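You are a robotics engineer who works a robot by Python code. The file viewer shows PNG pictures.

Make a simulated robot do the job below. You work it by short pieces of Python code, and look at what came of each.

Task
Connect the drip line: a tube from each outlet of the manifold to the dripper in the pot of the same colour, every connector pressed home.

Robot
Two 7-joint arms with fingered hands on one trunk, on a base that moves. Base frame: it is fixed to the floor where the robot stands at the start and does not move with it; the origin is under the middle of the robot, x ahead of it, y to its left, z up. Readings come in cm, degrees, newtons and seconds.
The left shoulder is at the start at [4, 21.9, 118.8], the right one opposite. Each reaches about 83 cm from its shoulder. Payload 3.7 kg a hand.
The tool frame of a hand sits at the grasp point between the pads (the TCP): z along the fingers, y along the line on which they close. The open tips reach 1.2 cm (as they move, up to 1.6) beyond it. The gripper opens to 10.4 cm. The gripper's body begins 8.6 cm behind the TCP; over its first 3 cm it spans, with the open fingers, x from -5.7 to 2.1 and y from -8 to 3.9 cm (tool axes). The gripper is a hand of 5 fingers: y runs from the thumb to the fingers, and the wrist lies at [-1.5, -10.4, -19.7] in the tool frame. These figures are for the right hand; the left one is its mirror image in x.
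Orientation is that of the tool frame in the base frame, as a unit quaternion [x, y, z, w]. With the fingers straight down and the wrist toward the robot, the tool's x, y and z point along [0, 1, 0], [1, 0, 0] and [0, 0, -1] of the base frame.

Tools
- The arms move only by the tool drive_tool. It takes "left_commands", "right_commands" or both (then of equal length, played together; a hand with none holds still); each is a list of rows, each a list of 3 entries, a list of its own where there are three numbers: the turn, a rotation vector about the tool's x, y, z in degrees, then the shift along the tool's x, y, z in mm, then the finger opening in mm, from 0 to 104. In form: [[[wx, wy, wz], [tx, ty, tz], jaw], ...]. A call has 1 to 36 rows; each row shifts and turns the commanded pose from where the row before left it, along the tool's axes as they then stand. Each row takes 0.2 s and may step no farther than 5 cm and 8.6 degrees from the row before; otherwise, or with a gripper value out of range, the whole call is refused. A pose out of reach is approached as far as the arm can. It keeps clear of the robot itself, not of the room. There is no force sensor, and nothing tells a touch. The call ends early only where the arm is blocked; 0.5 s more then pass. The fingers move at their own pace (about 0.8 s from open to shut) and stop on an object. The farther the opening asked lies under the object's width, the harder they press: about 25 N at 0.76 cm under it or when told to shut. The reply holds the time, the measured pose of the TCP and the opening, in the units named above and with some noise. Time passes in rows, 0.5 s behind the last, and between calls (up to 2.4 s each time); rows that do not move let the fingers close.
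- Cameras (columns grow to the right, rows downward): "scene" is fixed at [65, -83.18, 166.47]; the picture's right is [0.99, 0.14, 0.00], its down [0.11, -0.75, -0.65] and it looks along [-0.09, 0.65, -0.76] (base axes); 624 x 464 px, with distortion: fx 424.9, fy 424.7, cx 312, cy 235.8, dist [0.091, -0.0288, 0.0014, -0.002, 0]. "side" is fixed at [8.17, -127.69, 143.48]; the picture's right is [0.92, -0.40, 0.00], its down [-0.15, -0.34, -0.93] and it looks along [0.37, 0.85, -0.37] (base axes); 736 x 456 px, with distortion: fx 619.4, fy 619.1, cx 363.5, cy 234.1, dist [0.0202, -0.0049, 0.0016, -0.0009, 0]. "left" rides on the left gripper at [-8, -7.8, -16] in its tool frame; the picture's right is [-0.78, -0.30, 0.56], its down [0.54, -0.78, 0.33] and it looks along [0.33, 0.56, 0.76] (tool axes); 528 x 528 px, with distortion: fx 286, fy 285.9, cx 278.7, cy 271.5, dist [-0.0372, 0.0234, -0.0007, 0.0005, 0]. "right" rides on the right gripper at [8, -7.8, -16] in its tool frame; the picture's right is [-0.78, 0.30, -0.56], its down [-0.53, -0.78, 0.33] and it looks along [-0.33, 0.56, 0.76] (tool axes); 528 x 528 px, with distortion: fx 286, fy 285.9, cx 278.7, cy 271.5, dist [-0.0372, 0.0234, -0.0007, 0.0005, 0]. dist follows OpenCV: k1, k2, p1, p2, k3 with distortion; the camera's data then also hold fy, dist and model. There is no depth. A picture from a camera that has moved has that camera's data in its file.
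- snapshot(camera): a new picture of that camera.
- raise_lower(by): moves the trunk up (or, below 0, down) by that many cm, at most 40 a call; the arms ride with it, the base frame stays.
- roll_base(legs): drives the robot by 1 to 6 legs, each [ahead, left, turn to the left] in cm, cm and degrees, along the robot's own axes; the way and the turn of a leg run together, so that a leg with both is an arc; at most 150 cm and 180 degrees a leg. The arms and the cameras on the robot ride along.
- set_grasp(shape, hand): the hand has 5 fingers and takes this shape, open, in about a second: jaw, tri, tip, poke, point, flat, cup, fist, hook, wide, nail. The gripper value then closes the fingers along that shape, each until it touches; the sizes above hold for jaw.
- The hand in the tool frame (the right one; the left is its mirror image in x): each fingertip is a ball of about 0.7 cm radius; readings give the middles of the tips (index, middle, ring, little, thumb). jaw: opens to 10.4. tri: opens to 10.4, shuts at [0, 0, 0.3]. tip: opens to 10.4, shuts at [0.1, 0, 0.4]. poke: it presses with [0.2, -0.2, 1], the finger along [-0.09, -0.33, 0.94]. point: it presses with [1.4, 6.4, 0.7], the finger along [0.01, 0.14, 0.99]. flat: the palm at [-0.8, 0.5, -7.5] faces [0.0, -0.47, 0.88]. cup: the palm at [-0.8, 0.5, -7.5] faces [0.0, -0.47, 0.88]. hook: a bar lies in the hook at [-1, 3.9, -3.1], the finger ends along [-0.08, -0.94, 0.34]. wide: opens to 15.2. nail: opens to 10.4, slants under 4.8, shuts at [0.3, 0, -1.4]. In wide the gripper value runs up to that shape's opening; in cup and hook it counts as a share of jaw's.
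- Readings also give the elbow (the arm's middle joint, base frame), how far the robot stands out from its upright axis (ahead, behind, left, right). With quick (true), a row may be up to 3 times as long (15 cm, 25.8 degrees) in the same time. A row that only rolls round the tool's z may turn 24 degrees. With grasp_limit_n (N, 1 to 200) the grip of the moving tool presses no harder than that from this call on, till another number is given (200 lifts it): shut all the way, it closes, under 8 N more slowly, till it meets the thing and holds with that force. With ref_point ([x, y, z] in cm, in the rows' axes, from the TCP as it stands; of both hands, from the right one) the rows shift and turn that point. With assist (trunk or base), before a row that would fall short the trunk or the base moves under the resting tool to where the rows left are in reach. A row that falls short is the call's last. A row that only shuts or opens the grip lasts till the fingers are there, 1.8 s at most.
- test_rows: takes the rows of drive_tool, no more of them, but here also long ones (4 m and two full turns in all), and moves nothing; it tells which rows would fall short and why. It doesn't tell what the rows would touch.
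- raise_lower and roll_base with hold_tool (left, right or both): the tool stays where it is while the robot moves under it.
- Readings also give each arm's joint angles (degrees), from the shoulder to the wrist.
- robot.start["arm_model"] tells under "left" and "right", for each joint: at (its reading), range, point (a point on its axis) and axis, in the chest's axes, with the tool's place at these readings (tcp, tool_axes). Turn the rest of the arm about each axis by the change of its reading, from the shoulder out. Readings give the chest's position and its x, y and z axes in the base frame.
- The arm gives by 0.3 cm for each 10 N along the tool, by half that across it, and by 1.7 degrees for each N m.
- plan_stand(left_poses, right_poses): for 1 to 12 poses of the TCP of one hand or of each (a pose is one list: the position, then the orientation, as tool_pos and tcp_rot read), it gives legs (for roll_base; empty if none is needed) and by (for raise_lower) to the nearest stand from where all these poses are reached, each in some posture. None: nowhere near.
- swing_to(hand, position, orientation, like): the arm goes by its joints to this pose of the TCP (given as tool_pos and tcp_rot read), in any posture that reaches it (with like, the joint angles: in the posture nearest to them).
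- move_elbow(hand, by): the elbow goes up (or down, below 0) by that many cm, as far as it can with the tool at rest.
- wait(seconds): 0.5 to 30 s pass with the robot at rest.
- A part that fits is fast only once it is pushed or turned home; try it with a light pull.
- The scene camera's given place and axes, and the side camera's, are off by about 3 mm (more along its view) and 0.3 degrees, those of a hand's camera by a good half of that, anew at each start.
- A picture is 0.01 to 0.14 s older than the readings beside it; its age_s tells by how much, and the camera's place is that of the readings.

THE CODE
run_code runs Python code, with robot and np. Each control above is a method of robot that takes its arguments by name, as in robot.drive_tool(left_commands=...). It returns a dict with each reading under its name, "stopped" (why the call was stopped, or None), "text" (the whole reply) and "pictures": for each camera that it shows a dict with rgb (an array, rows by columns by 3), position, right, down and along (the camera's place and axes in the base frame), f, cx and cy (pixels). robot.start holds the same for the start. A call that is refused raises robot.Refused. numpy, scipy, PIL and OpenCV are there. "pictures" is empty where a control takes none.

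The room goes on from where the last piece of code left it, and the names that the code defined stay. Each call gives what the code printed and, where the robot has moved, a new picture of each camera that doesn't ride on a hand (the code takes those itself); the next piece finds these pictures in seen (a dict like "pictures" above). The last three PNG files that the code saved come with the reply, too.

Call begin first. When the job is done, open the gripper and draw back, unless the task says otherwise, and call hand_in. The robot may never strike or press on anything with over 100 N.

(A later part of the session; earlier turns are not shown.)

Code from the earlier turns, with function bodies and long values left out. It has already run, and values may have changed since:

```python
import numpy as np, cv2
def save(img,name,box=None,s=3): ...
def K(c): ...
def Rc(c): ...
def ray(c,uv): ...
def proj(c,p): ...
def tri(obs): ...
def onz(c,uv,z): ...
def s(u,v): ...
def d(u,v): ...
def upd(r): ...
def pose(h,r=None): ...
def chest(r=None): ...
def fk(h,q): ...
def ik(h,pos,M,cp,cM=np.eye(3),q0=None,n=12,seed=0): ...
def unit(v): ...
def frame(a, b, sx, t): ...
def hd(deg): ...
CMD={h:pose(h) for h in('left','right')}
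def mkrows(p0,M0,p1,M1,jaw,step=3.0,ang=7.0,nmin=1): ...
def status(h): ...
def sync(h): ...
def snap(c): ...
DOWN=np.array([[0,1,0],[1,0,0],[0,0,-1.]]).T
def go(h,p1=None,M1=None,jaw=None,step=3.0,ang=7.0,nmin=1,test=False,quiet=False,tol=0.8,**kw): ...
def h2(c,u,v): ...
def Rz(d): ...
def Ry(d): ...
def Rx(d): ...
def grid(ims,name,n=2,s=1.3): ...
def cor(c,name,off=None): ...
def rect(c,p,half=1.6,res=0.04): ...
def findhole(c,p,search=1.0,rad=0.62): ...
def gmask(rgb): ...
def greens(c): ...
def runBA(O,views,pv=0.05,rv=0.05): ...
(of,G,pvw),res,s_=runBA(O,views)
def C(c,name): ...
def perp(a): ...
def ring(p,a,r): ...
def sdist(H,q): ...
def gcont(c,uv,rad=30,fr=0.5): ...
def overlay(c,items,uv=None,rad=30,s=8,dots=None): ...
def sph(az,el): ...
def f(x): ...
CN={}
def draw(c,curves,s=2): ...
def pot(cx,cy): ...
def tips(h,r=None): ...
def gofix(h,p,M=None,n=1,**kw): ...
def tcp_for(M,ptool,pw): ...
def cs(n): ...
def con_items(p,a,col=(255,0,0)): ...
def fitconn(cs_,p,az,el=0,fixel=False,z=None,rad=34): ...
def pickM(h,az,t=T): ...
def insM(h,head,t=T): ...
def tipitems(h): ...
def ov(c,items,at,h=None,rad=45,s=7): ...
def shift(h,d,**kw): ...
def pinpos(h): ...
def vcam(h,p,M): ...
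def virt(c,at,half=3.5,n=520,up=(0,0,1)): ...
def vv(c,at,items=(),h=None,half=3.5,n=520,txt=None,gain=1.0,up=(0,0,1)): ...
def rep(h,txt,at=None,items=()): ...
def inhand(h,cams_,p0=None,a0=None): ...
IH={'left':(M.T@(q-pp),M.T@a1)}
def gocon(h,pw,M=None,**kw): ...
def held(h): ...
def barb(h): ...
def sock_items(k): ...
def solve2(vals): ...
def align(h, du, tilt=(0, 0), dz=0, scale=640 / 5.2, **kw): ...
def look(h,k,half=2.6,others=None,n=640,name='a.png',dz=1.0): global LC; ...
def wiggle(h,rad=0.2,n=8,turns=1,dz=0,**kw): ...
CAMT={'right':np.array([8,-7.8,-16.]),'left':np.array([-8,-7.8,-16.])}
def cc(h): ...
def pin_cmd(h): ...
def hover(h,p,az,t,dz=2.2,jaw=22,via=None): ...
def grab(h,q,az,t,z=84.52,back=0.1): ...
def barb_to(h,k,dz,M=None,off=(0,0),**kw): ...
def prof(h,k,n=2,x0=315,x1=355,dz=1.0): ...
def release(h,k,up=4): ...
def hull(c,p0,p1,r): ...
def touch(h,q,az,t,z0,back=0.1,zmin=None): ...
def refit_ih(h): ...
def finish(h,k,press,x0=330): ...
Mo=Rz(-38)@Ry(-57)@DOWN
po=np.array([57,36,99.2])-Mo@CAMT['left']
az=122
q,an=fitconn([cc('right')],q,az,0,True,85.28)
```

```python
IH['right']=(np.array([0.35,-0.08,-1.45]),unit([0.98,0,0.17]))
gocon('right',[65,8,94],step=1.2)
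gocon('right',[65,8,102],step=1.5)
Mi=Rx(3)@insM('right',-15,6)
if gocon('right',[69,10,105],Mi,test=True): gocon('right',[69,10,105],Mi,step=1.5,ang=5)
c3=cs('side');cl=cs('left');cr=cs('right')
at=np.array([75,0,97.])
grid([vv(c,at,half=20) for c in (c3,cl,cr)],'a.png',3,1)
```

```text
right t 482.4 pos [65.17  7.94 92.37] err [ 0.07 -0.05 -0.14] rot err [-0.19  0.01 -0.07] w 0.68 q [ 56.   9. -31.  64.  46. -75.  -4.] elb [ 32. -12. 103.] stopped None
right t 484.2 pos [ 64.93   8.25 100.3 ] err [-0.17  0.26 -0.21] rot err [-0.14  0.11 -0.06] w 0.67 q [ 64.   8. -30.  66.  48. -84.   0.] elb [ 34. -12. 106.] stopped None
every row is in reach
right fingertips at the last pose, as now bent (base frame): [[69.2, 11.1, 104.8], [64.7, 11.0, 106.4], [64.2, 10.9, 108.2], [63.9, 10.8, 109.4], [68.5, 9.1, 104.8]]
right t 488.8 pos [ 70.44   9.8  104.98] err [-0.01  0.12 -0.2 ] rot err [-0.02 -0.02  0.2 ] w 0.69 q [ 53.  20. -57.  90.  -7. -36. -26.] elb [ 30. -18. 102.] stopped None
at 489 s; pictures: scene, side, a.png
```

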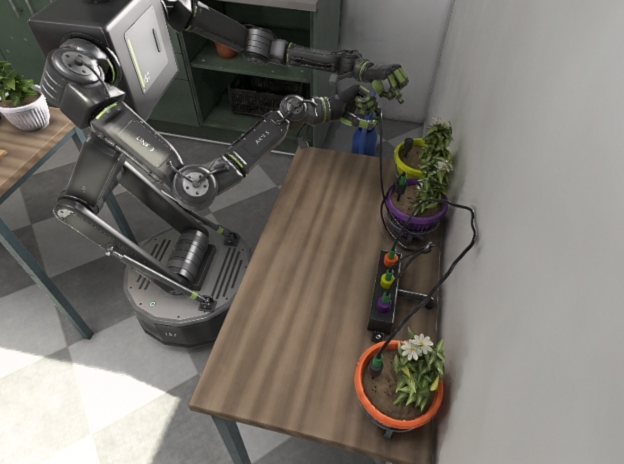

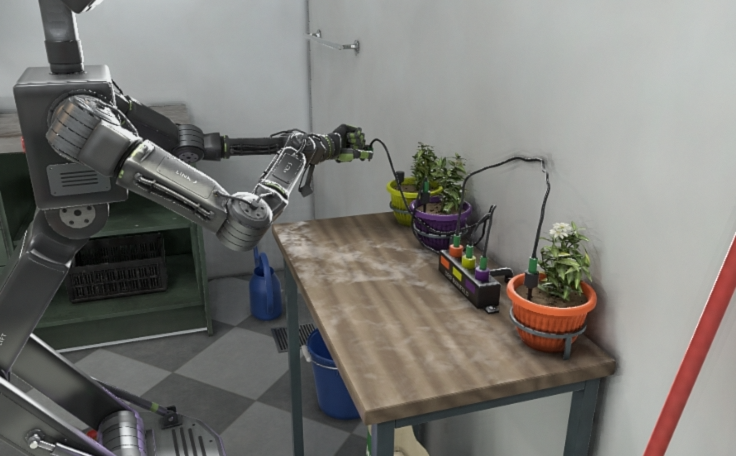

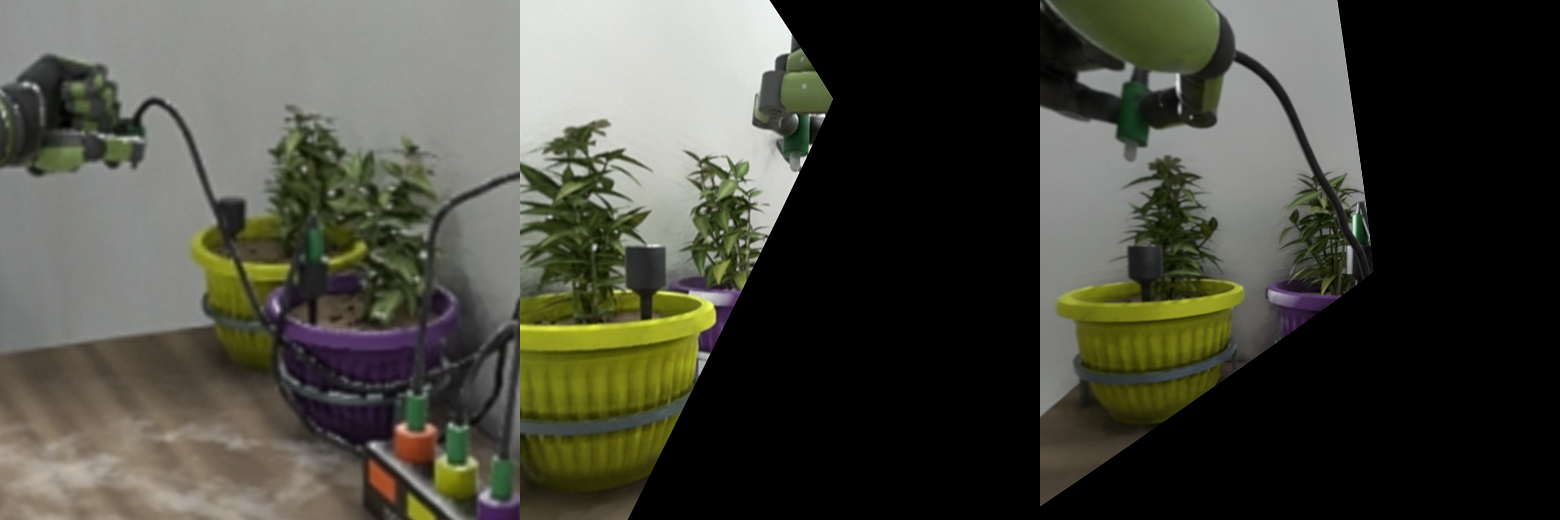

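```python
print(G)
print(CMD)
print(barb_to('right','d_ye',3,off=(-1,0),step=1.0,test=True))
s=cs('scene'); 
save(s['rgb'],'a.png',(0,0,624,464),2)
```

```text
{'m_or': array([ 75.24, -22.38,  91.24]), 'm_ye': array([ 74.64, -28.35,  91.23]), 'm_pu': array([ 74.04, -34.3 ,  91.23]), 'd_or': array([ 72.07, -51.17,  98.36]), 'd_pu': array([76.6 , -5.41, 98.45]), 'd_ye': array([78.36, 11.45, 98.43]), 'Ar': array([ 44.34, -44.54,  84.93]), 'Br': array([ 56.34, -49.73,  84.97]), 'Cr': array([ 66.53, -54.3 ,  85.01]), 'Al': array([56.91, 18.6 , 85.04]), 'Bl': array([63.03, 14.29, 85.1 ]), 'Cl': array([72.67,  9.73, 85.17])}
{'left': (array([75.85, 31.43, 97.03]), array([[ 0.62,  0.43,  0.66],
       [ 0.79, -0.34, -0.52],
       [ 0.  ,  0.84, -0.54]])), 'right': (array([ 70.45,   9.68, 105.18]), array([[-0.1 ,  0.26,  0.96],
       [ 0.08,  0.96, -0.25],
       [-0.99,  0.05, -0.12]]))}
every row is in reach
right fingertips at the last pose, as now bent (base frame): [[77.5, 12.4, 103.4], [72.8, 12.3, 105.1], [72.3, 12.2, 106.8], [72.0, 12.1, 108.1], [76.7, 10.3, 103.3]]
True
at 492 s; pictures: scene, side, a.png
```

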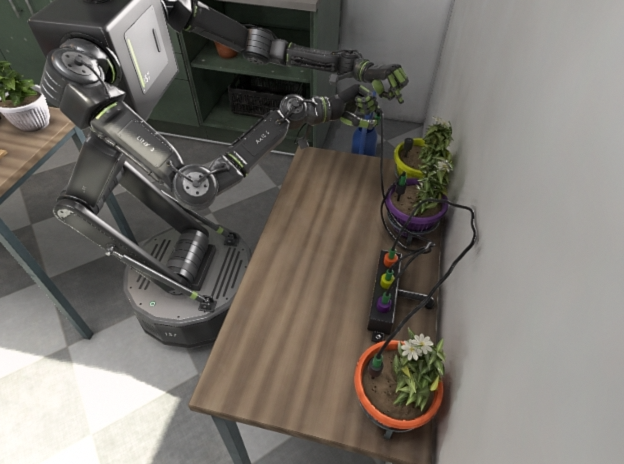

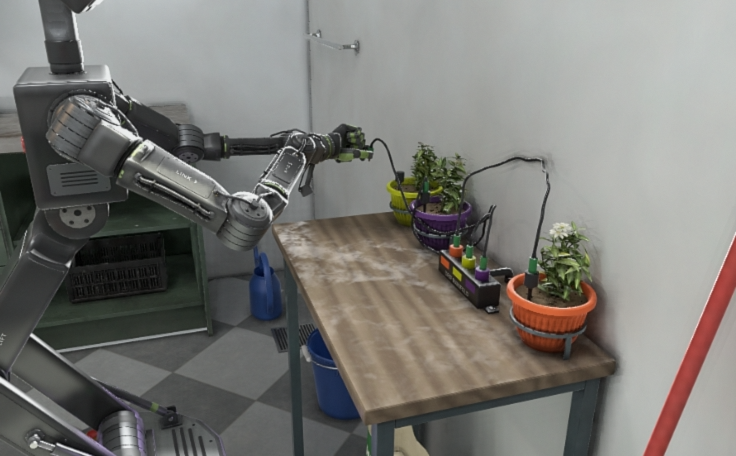

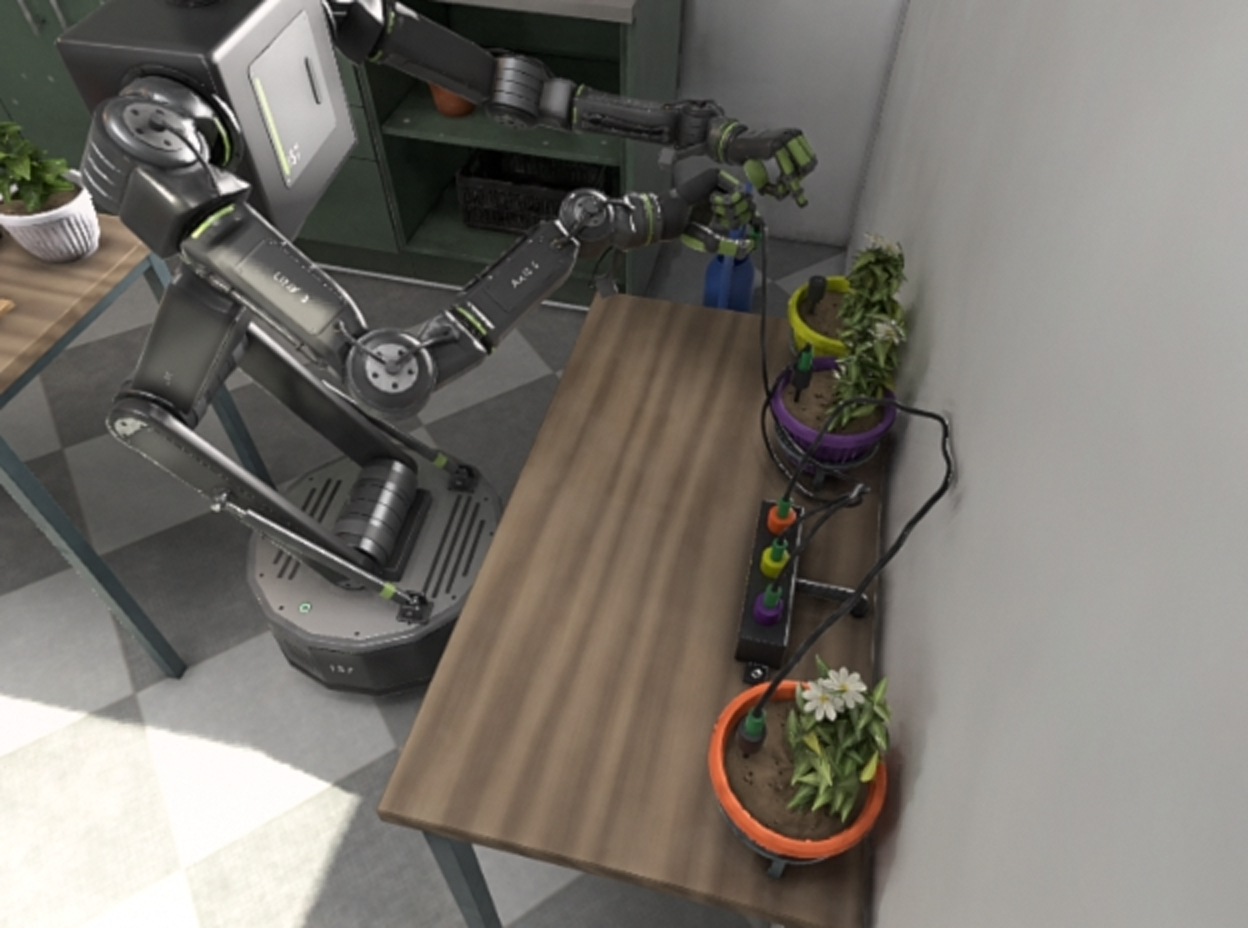

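```python
barb_to('right','d_ye',3.5,off=(-3,0),step=1.0)
s=cs('side'); save(s['rgb'],'b.png',(320,100,620,370),4)
look('right','d_ye',dz=2.5,half=6)
```

```text
right t 496.8 pos [ 76.17  11.06 104.16] err [-0.44  0.12 -0.19] rot err [-0.03 -0.1   0.18] w 0.64 q [ 59.  12. -57.  70.  -6. -26. -26.] elb [ 33. -13. 103.] stopped None
at 498 s; pictures: scene, side, b.png, a.png
```

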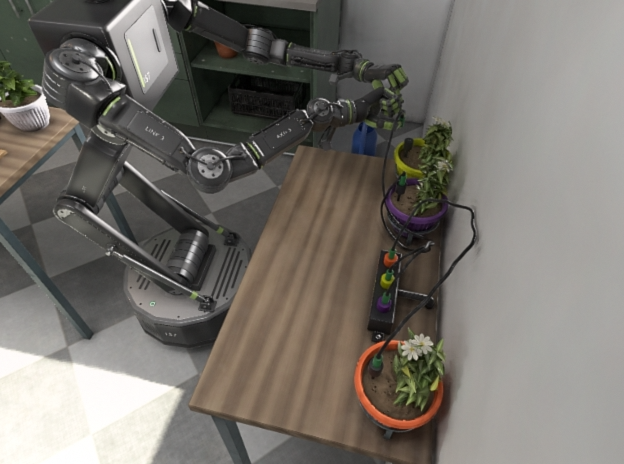

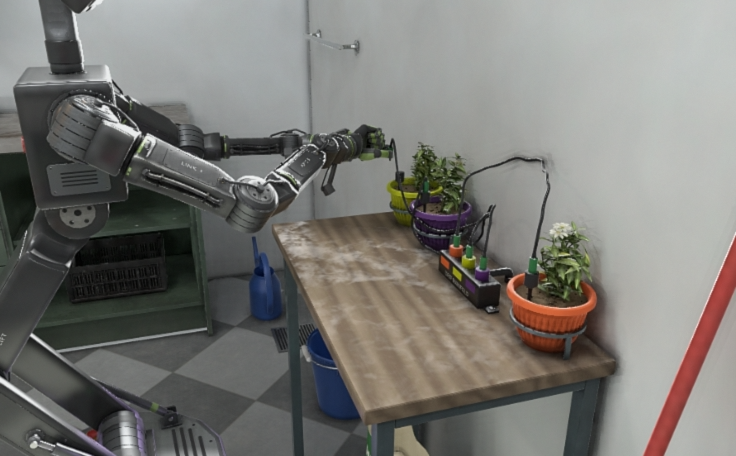

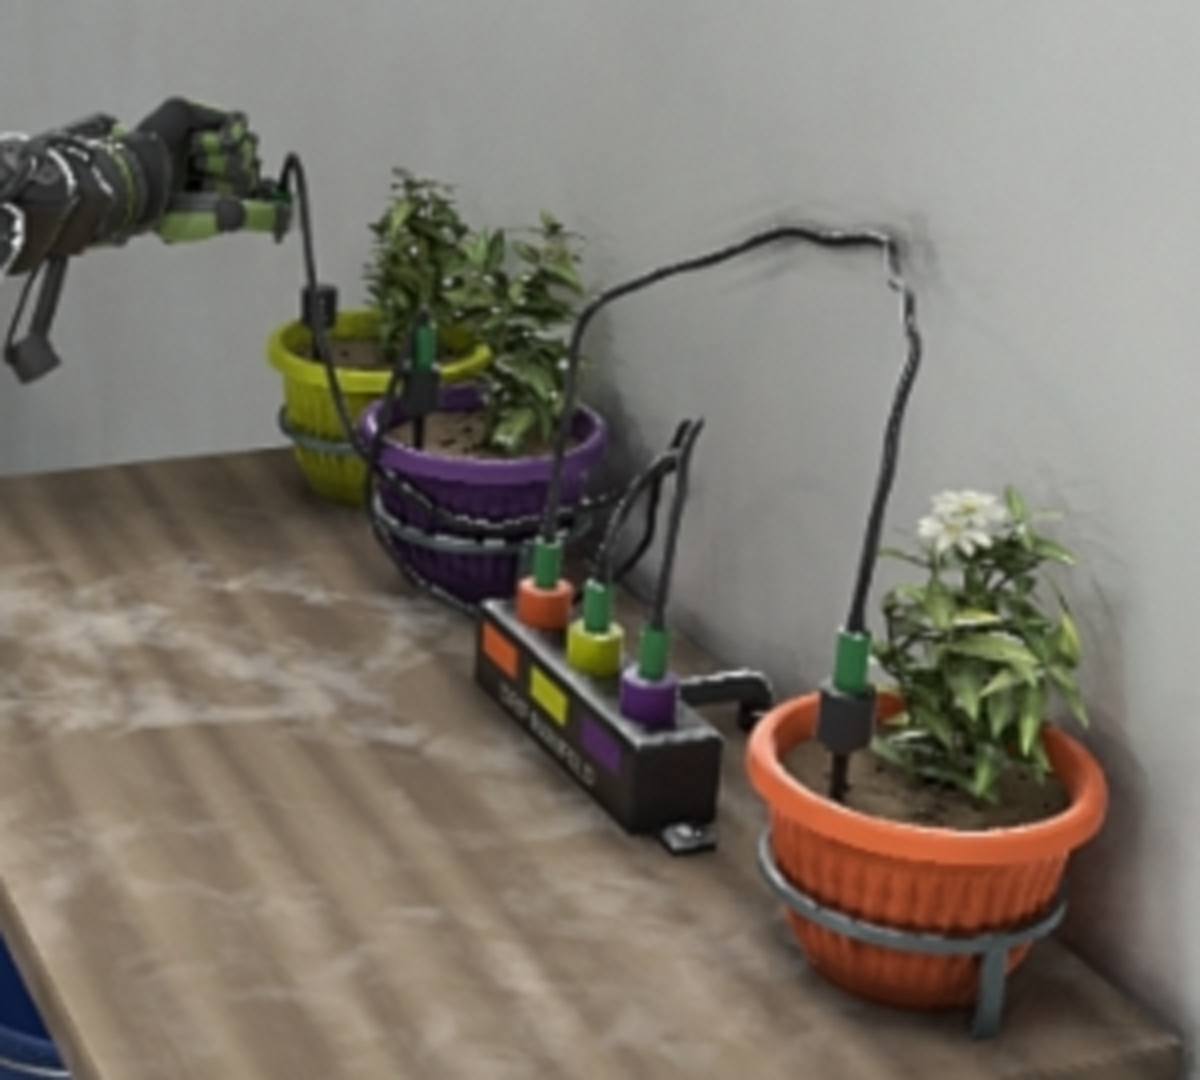

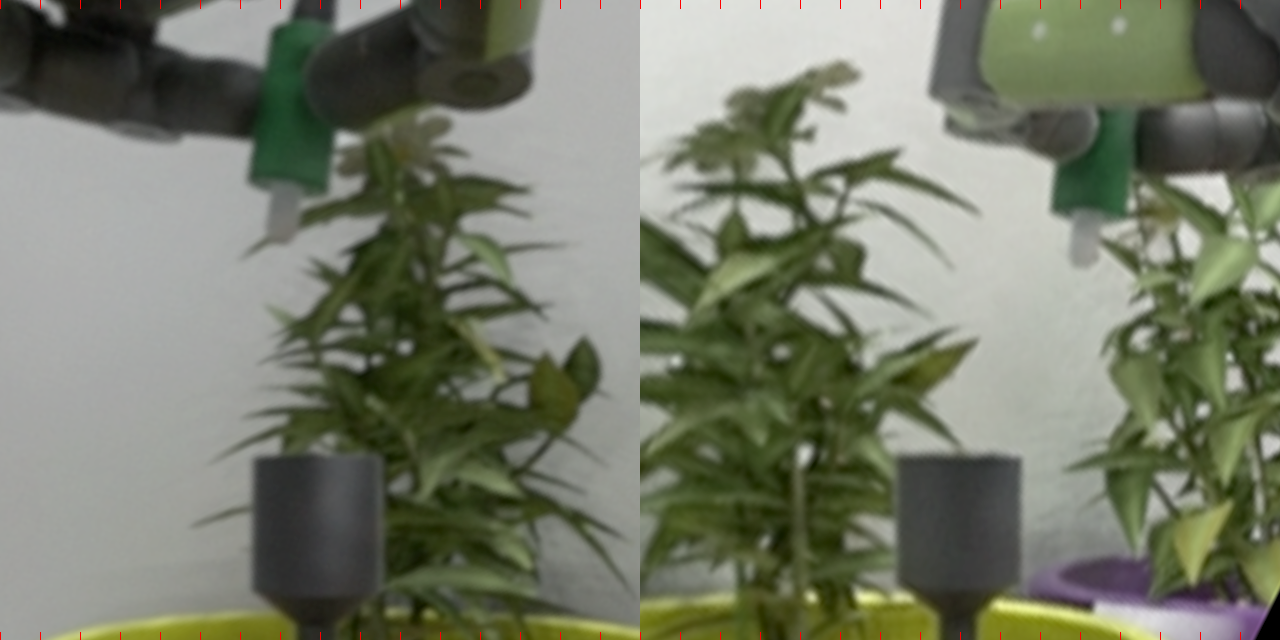

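```python
barb_to('right','d_ye',2.5,off=(0,0),step=0.8)
barb_to('right','d_ye',1.2,step=.7)
look('right','d_ye',dz=1.6)
```

```text
right t 501.9 pos [ 79.37  11.04 103.19] err [-0.24  0.1  -0.16] rot err [-0.03 -0.1   0.18] w 0.62 q [ 61.   8. -56.  58.  -7. -18. -26.] elb [ 33. -11. 105.] stopped None
right t 502.7 pos [ 79.42  10.94 101.76] err [-0.19  0.   -0.29] rot err [-0.03 -0.1   0.18] w 0.62 q [ 60.   7. -55.  57. -10. -17. -26.] elb [ 33. -11. 104.] stopped None
at 503 s; pictures: scene, side, a.png
```

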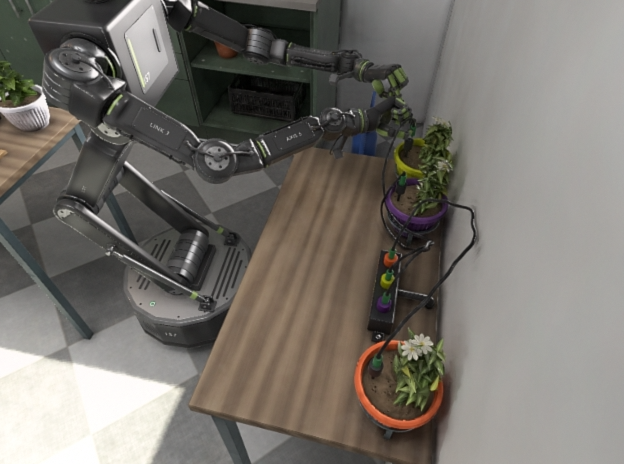

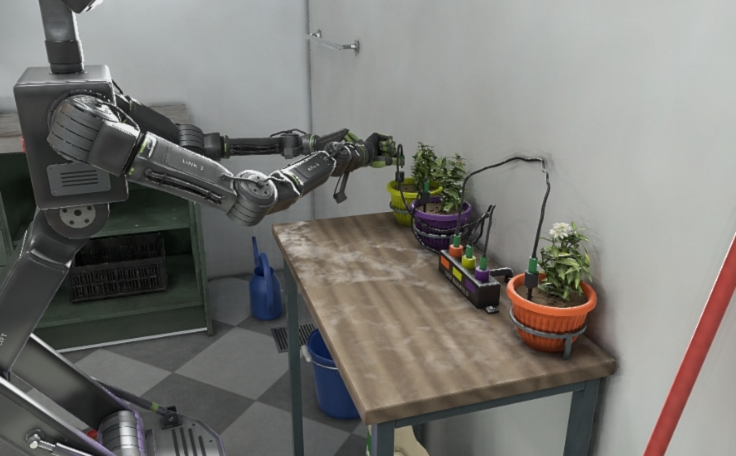

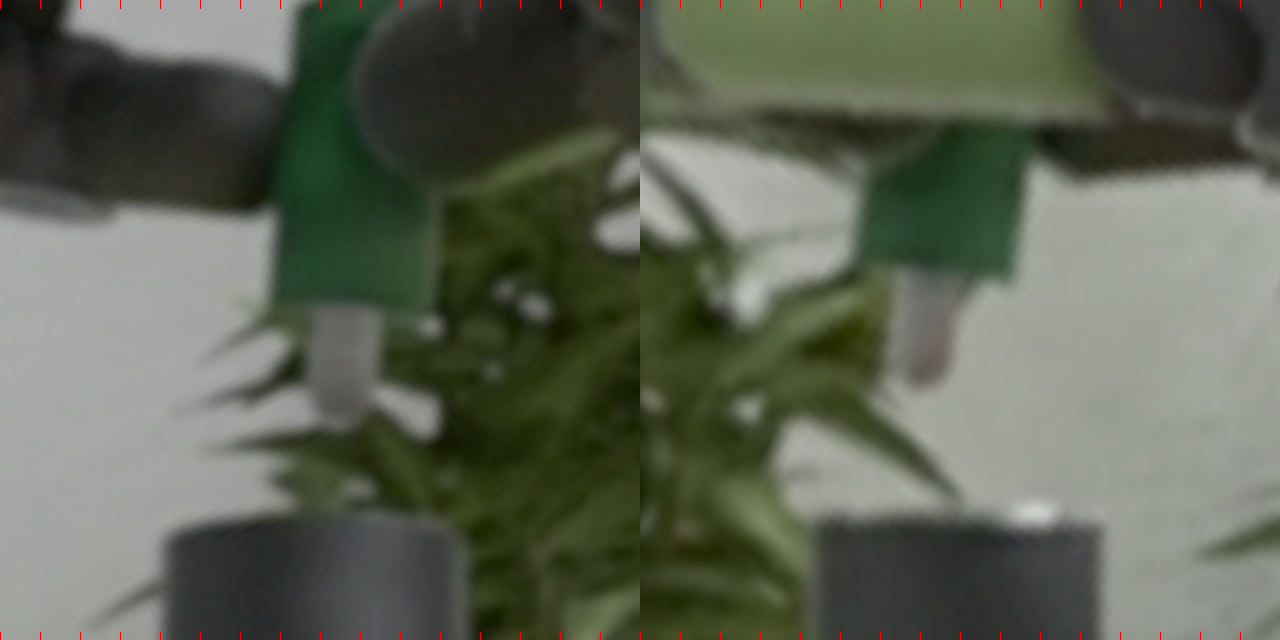

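```python
align('right',[25,-36],[4.8,7],dz=-0.5)
look('right','d_ye',dz=1.3)
```

```text
offset [ 0.48 -0.11] lean [-4.27 -5.78]
right t 506.9 pos [ 79.18  11.47 101.4 ] err [-0.13  0.18 -0.07] rot err [-0.22 -0.05  0.15] w 0.57 q [ 66.   9. -65.  57.   2. -23. -30.] elb [ 35. -12. 107.] stopped None
at 507 s; pictures: scene, side, a.png
```

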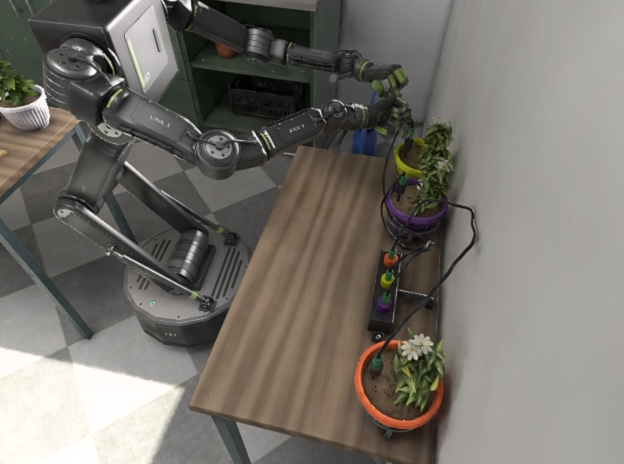

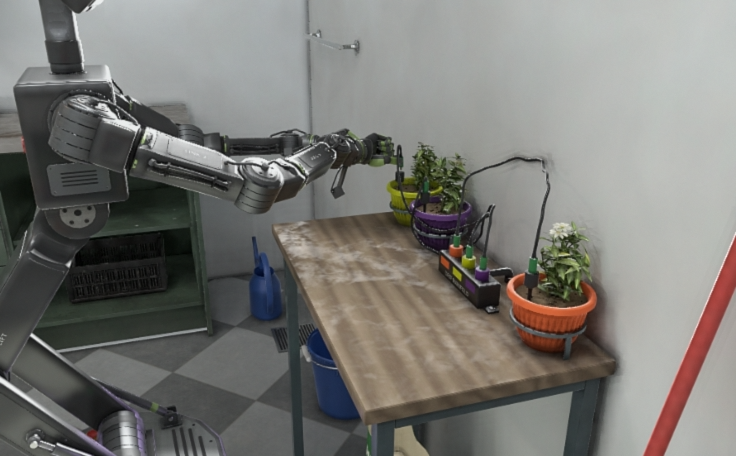

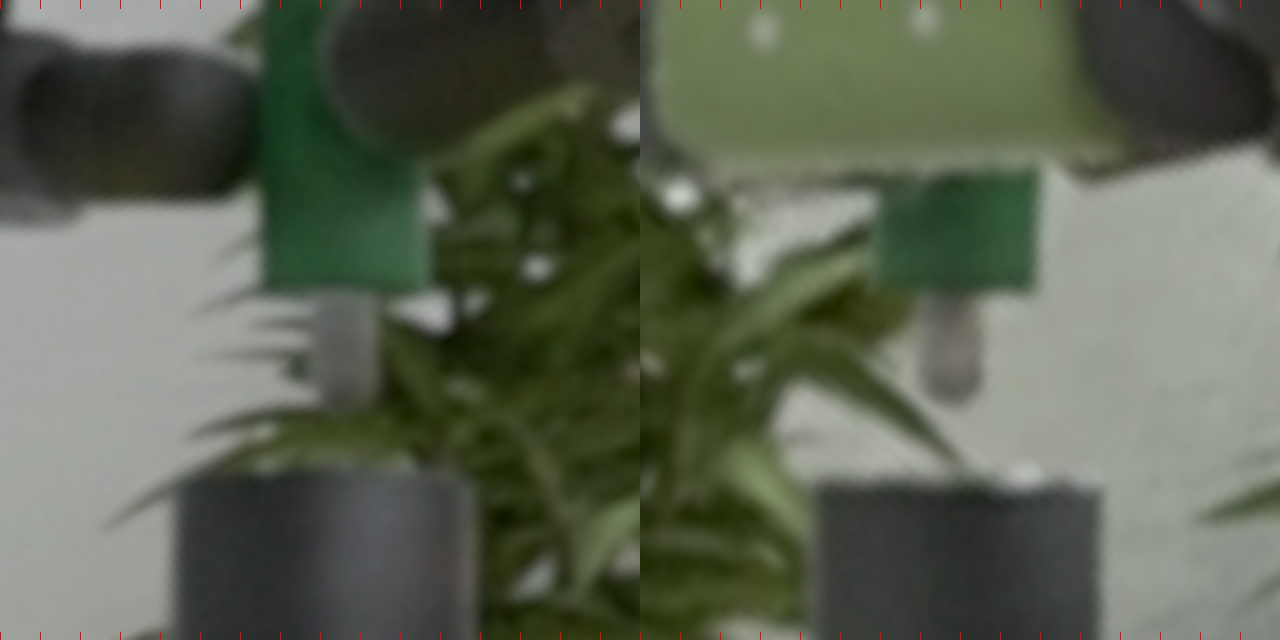

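```python
align('right',[21,-5],[0,1],dz=-0.35)
look('right','d_ye',dz=1.3)
```

```text
offset [ 0.17 -0.14] lean [-1.11 -0.24]
right t 510.5 pos [ 79.15  11.51 100.97] err [-0.04  0.08 -0.13] rot err [-0.15 -0.06  0.31] w 0.62 q [ 66.   9. -66.  57.   4. -24. -30.] elb [ 34. -11. 107.] stopped None
at 511 s; pictures: scene, side, a.png
```

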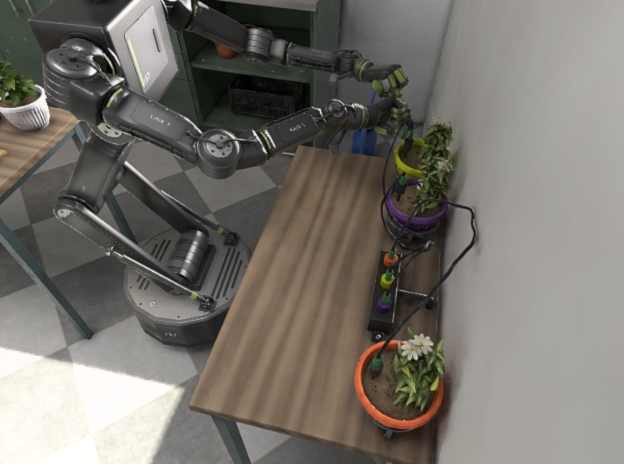

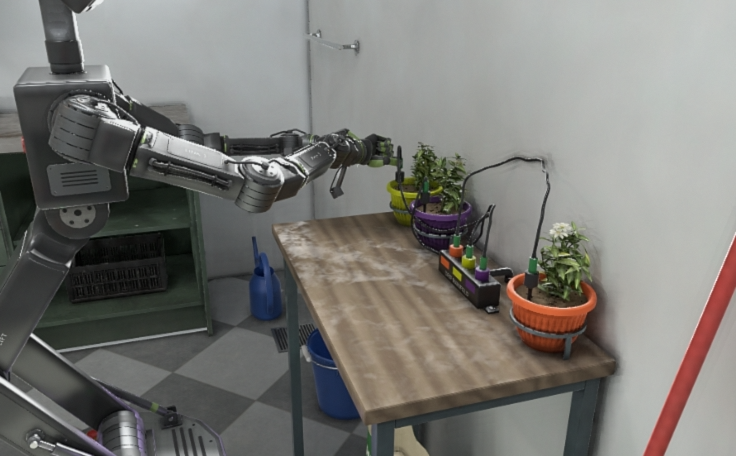

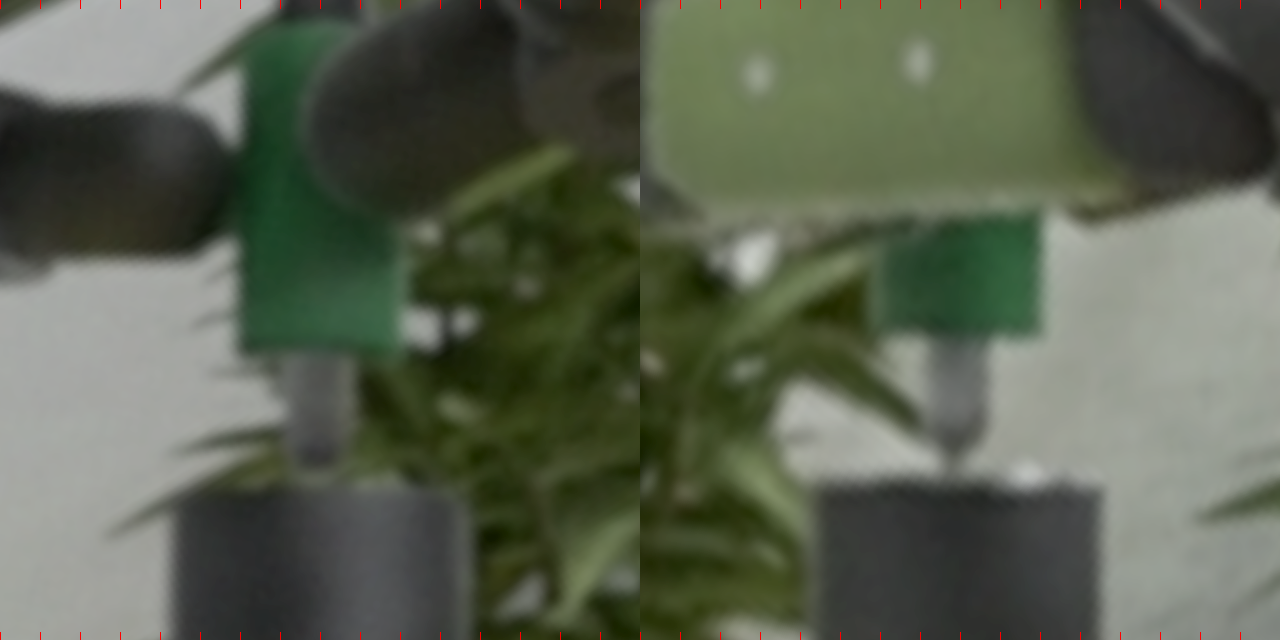

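```python
shift('right',[0,0,-0.7],step=.2)
look('right','d_ye',name='b.png')
wiggle('right',0.15,dz=-0.55,turns=2)
look('right','d_ye')
```

```text
right t 514.4 pos [ 78.87  11.6  100.56] err [-0.32  0.17  0.16] rot err [-0.18 -0.15  0.16] w 0.6 q [ 65.   9. -66.  57.   3. -23. -30.] elb [ 34. -11. 107.] stopped None
right t 518.5 pos [ 79.09  11.73 100.17] err [-0.1   0.3   0.32] rot err [-0.09 -0.23  0.39] w 0.52 q [ 65.   8. -65.  56.   2. -22. -30.] elb [ 34. -11. 106.] stopped None
at 518 s; pictures: scene, side, b.png, a.png
```

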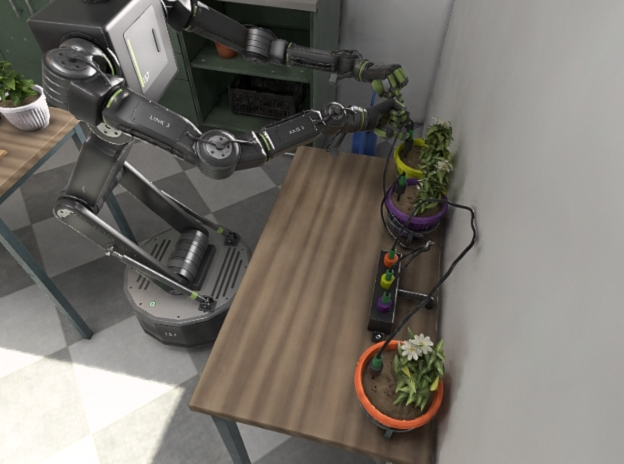

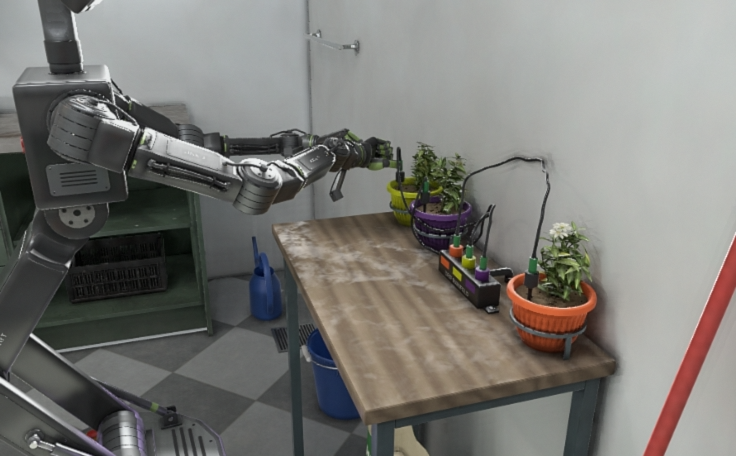

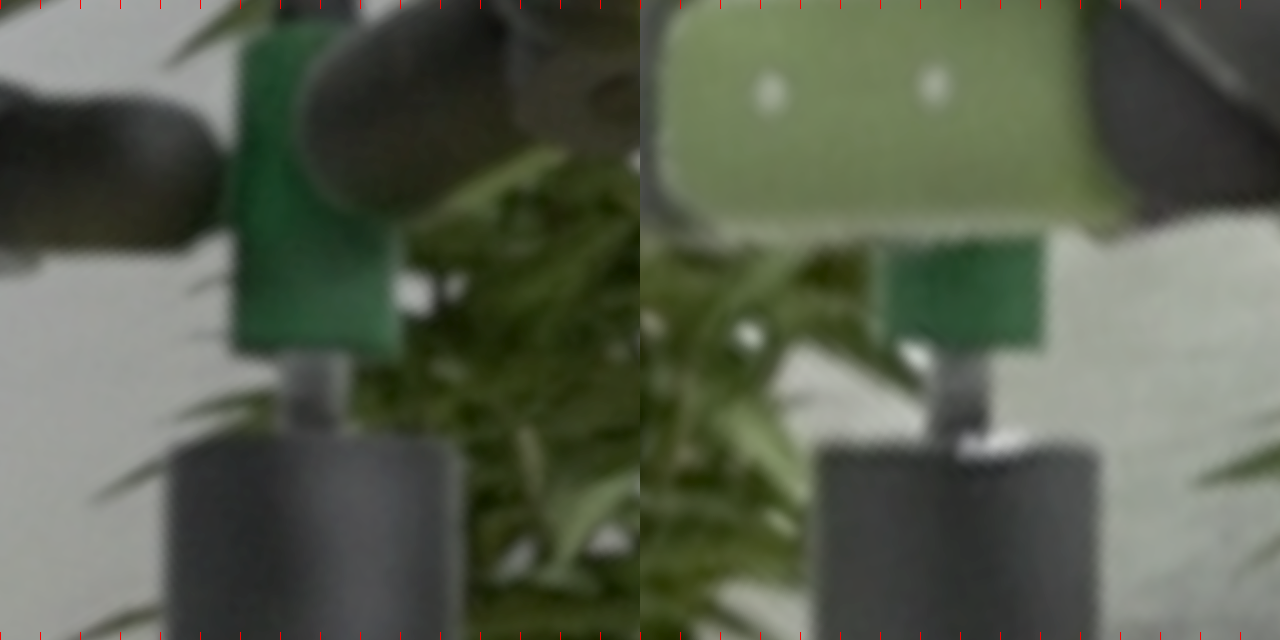

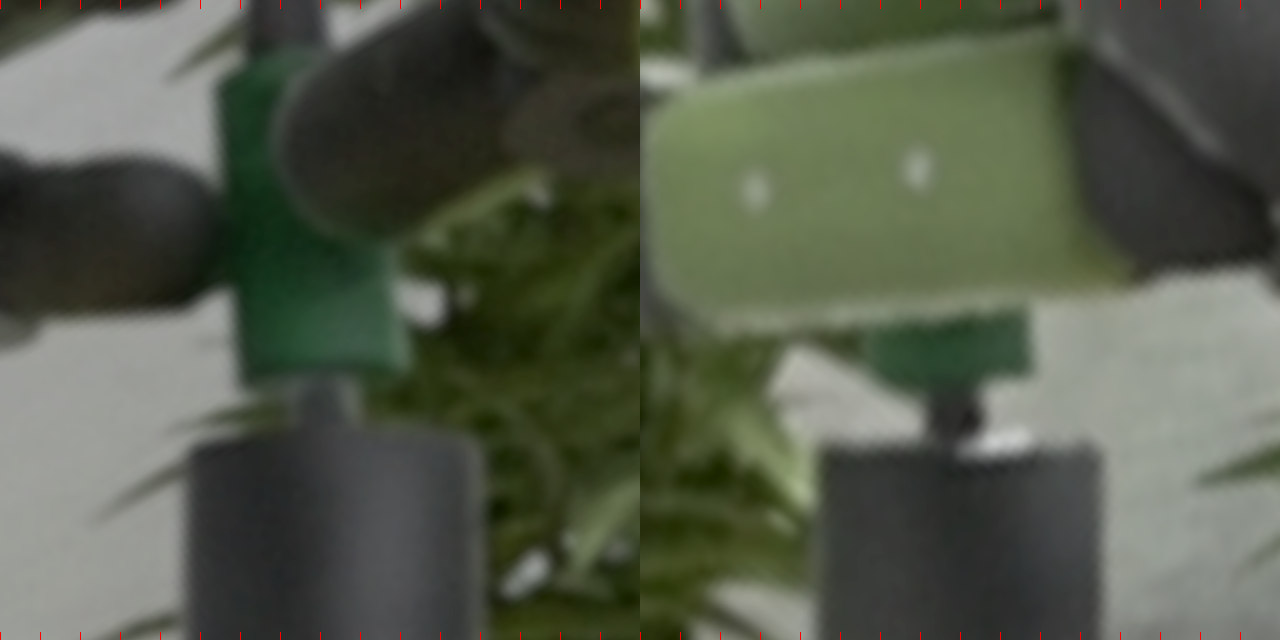

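```python
shift('right',[0,-0.2,0],step=.2,tol=1.5)
look('right','d_ye',name='b.png')
wiggle('right',0.15,dz=-0.4,turns=2)
look('right','d_ye')
```

```text
right t 518.9 pos [ 79.01  11.55 100.24] err [-0.18  0.32  0.39] rot err [-0.09 -0.32  0.4 ] w 0.52 q [ 65.   8. -65.  56.   2. -22. -30.] elb [ 34. -11. 106.] stopped None
right t 522.9 pos [78.92 11.66 99.27] err [-0.27  0.43 -0.18] rot err [-0.4  -0.03  0.25] w 0.29 q [ 64.   8. -65.  55.   2. -22. -30.] elb [ 34. -11. 106.] stopped None
at 523 s; pictures: scene, side, b.png, a.png
```

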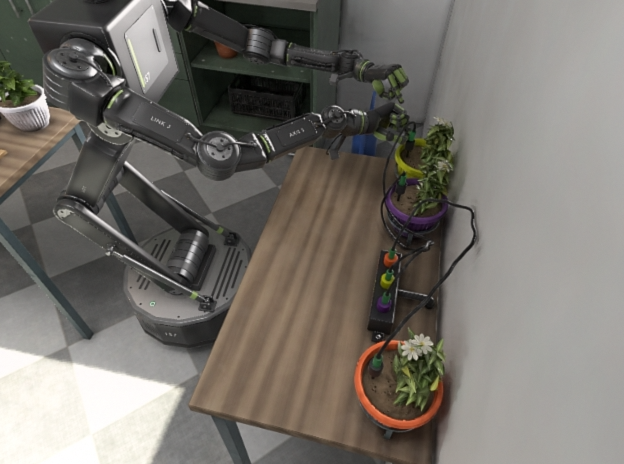

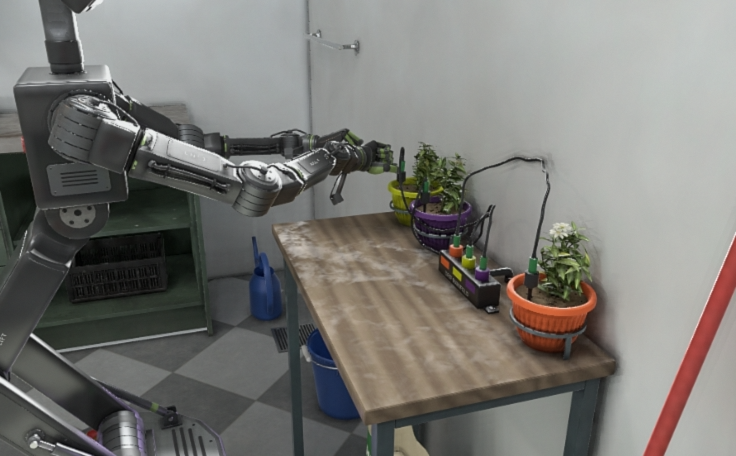

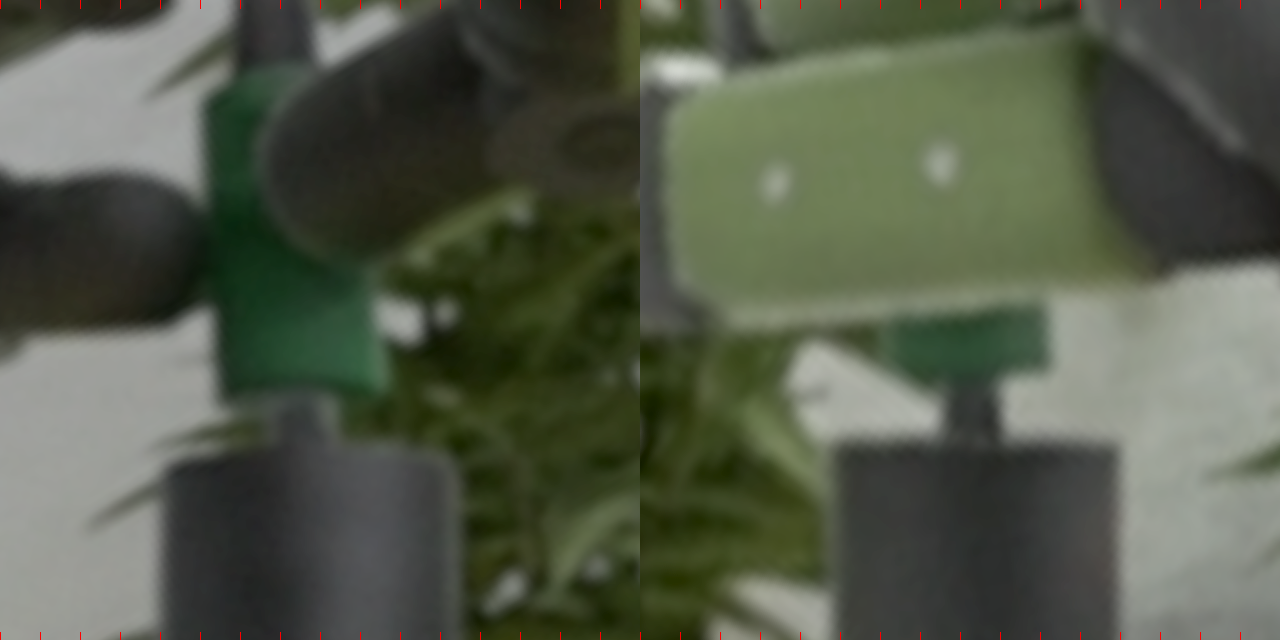

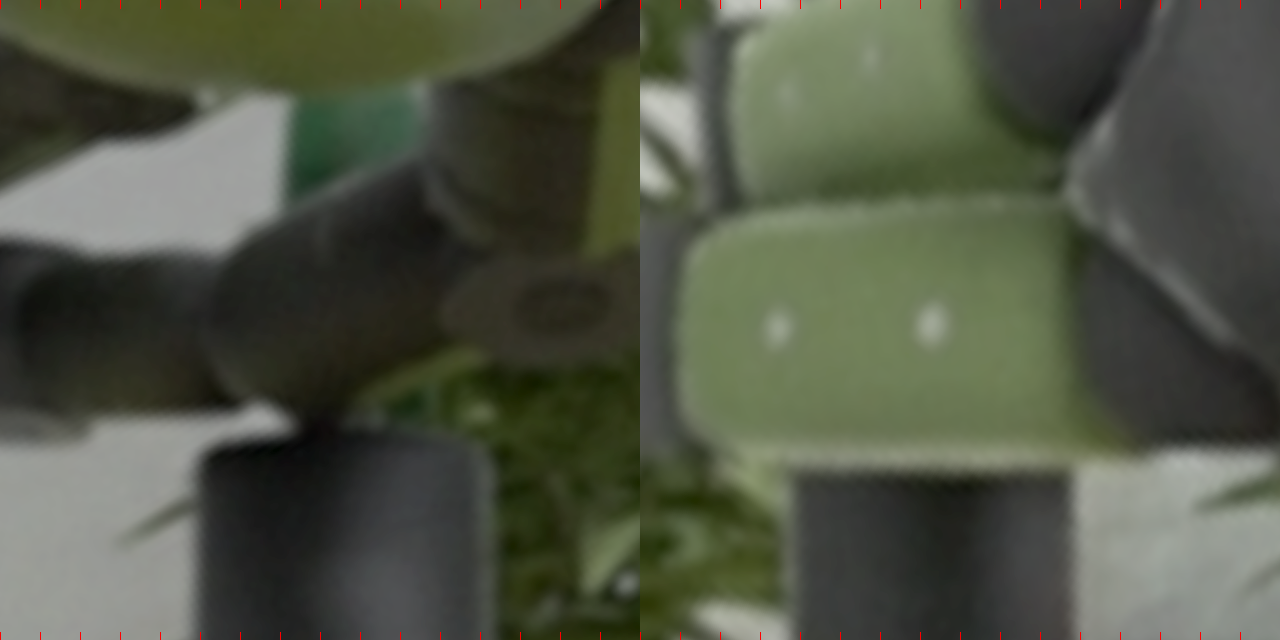

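```python
look('right','d_ye',half=6,name='c.png',others=['left','side'],n=500)
shift('right',[-2.0,0.3,0.5],step=.4,tol=1.5)
look('right','d_ye',name='b.png',dz=1.3)
look('right','d_ye',half=8,name='a.png',others=['left','side'],n=500)
```

```text
right t 524.6 pos [77.12 11.57 99.79] err [-0.07  0.04 -0.16] rot err [-0.33 -0.04  0.16] w 0.0 q [ 63.  11. -66.  64.  -0. -27. -27.] elb [ 33. -13. 106.] stopped None
at 525 s; pictures: scene, side, c.png, b.png, a.png
```

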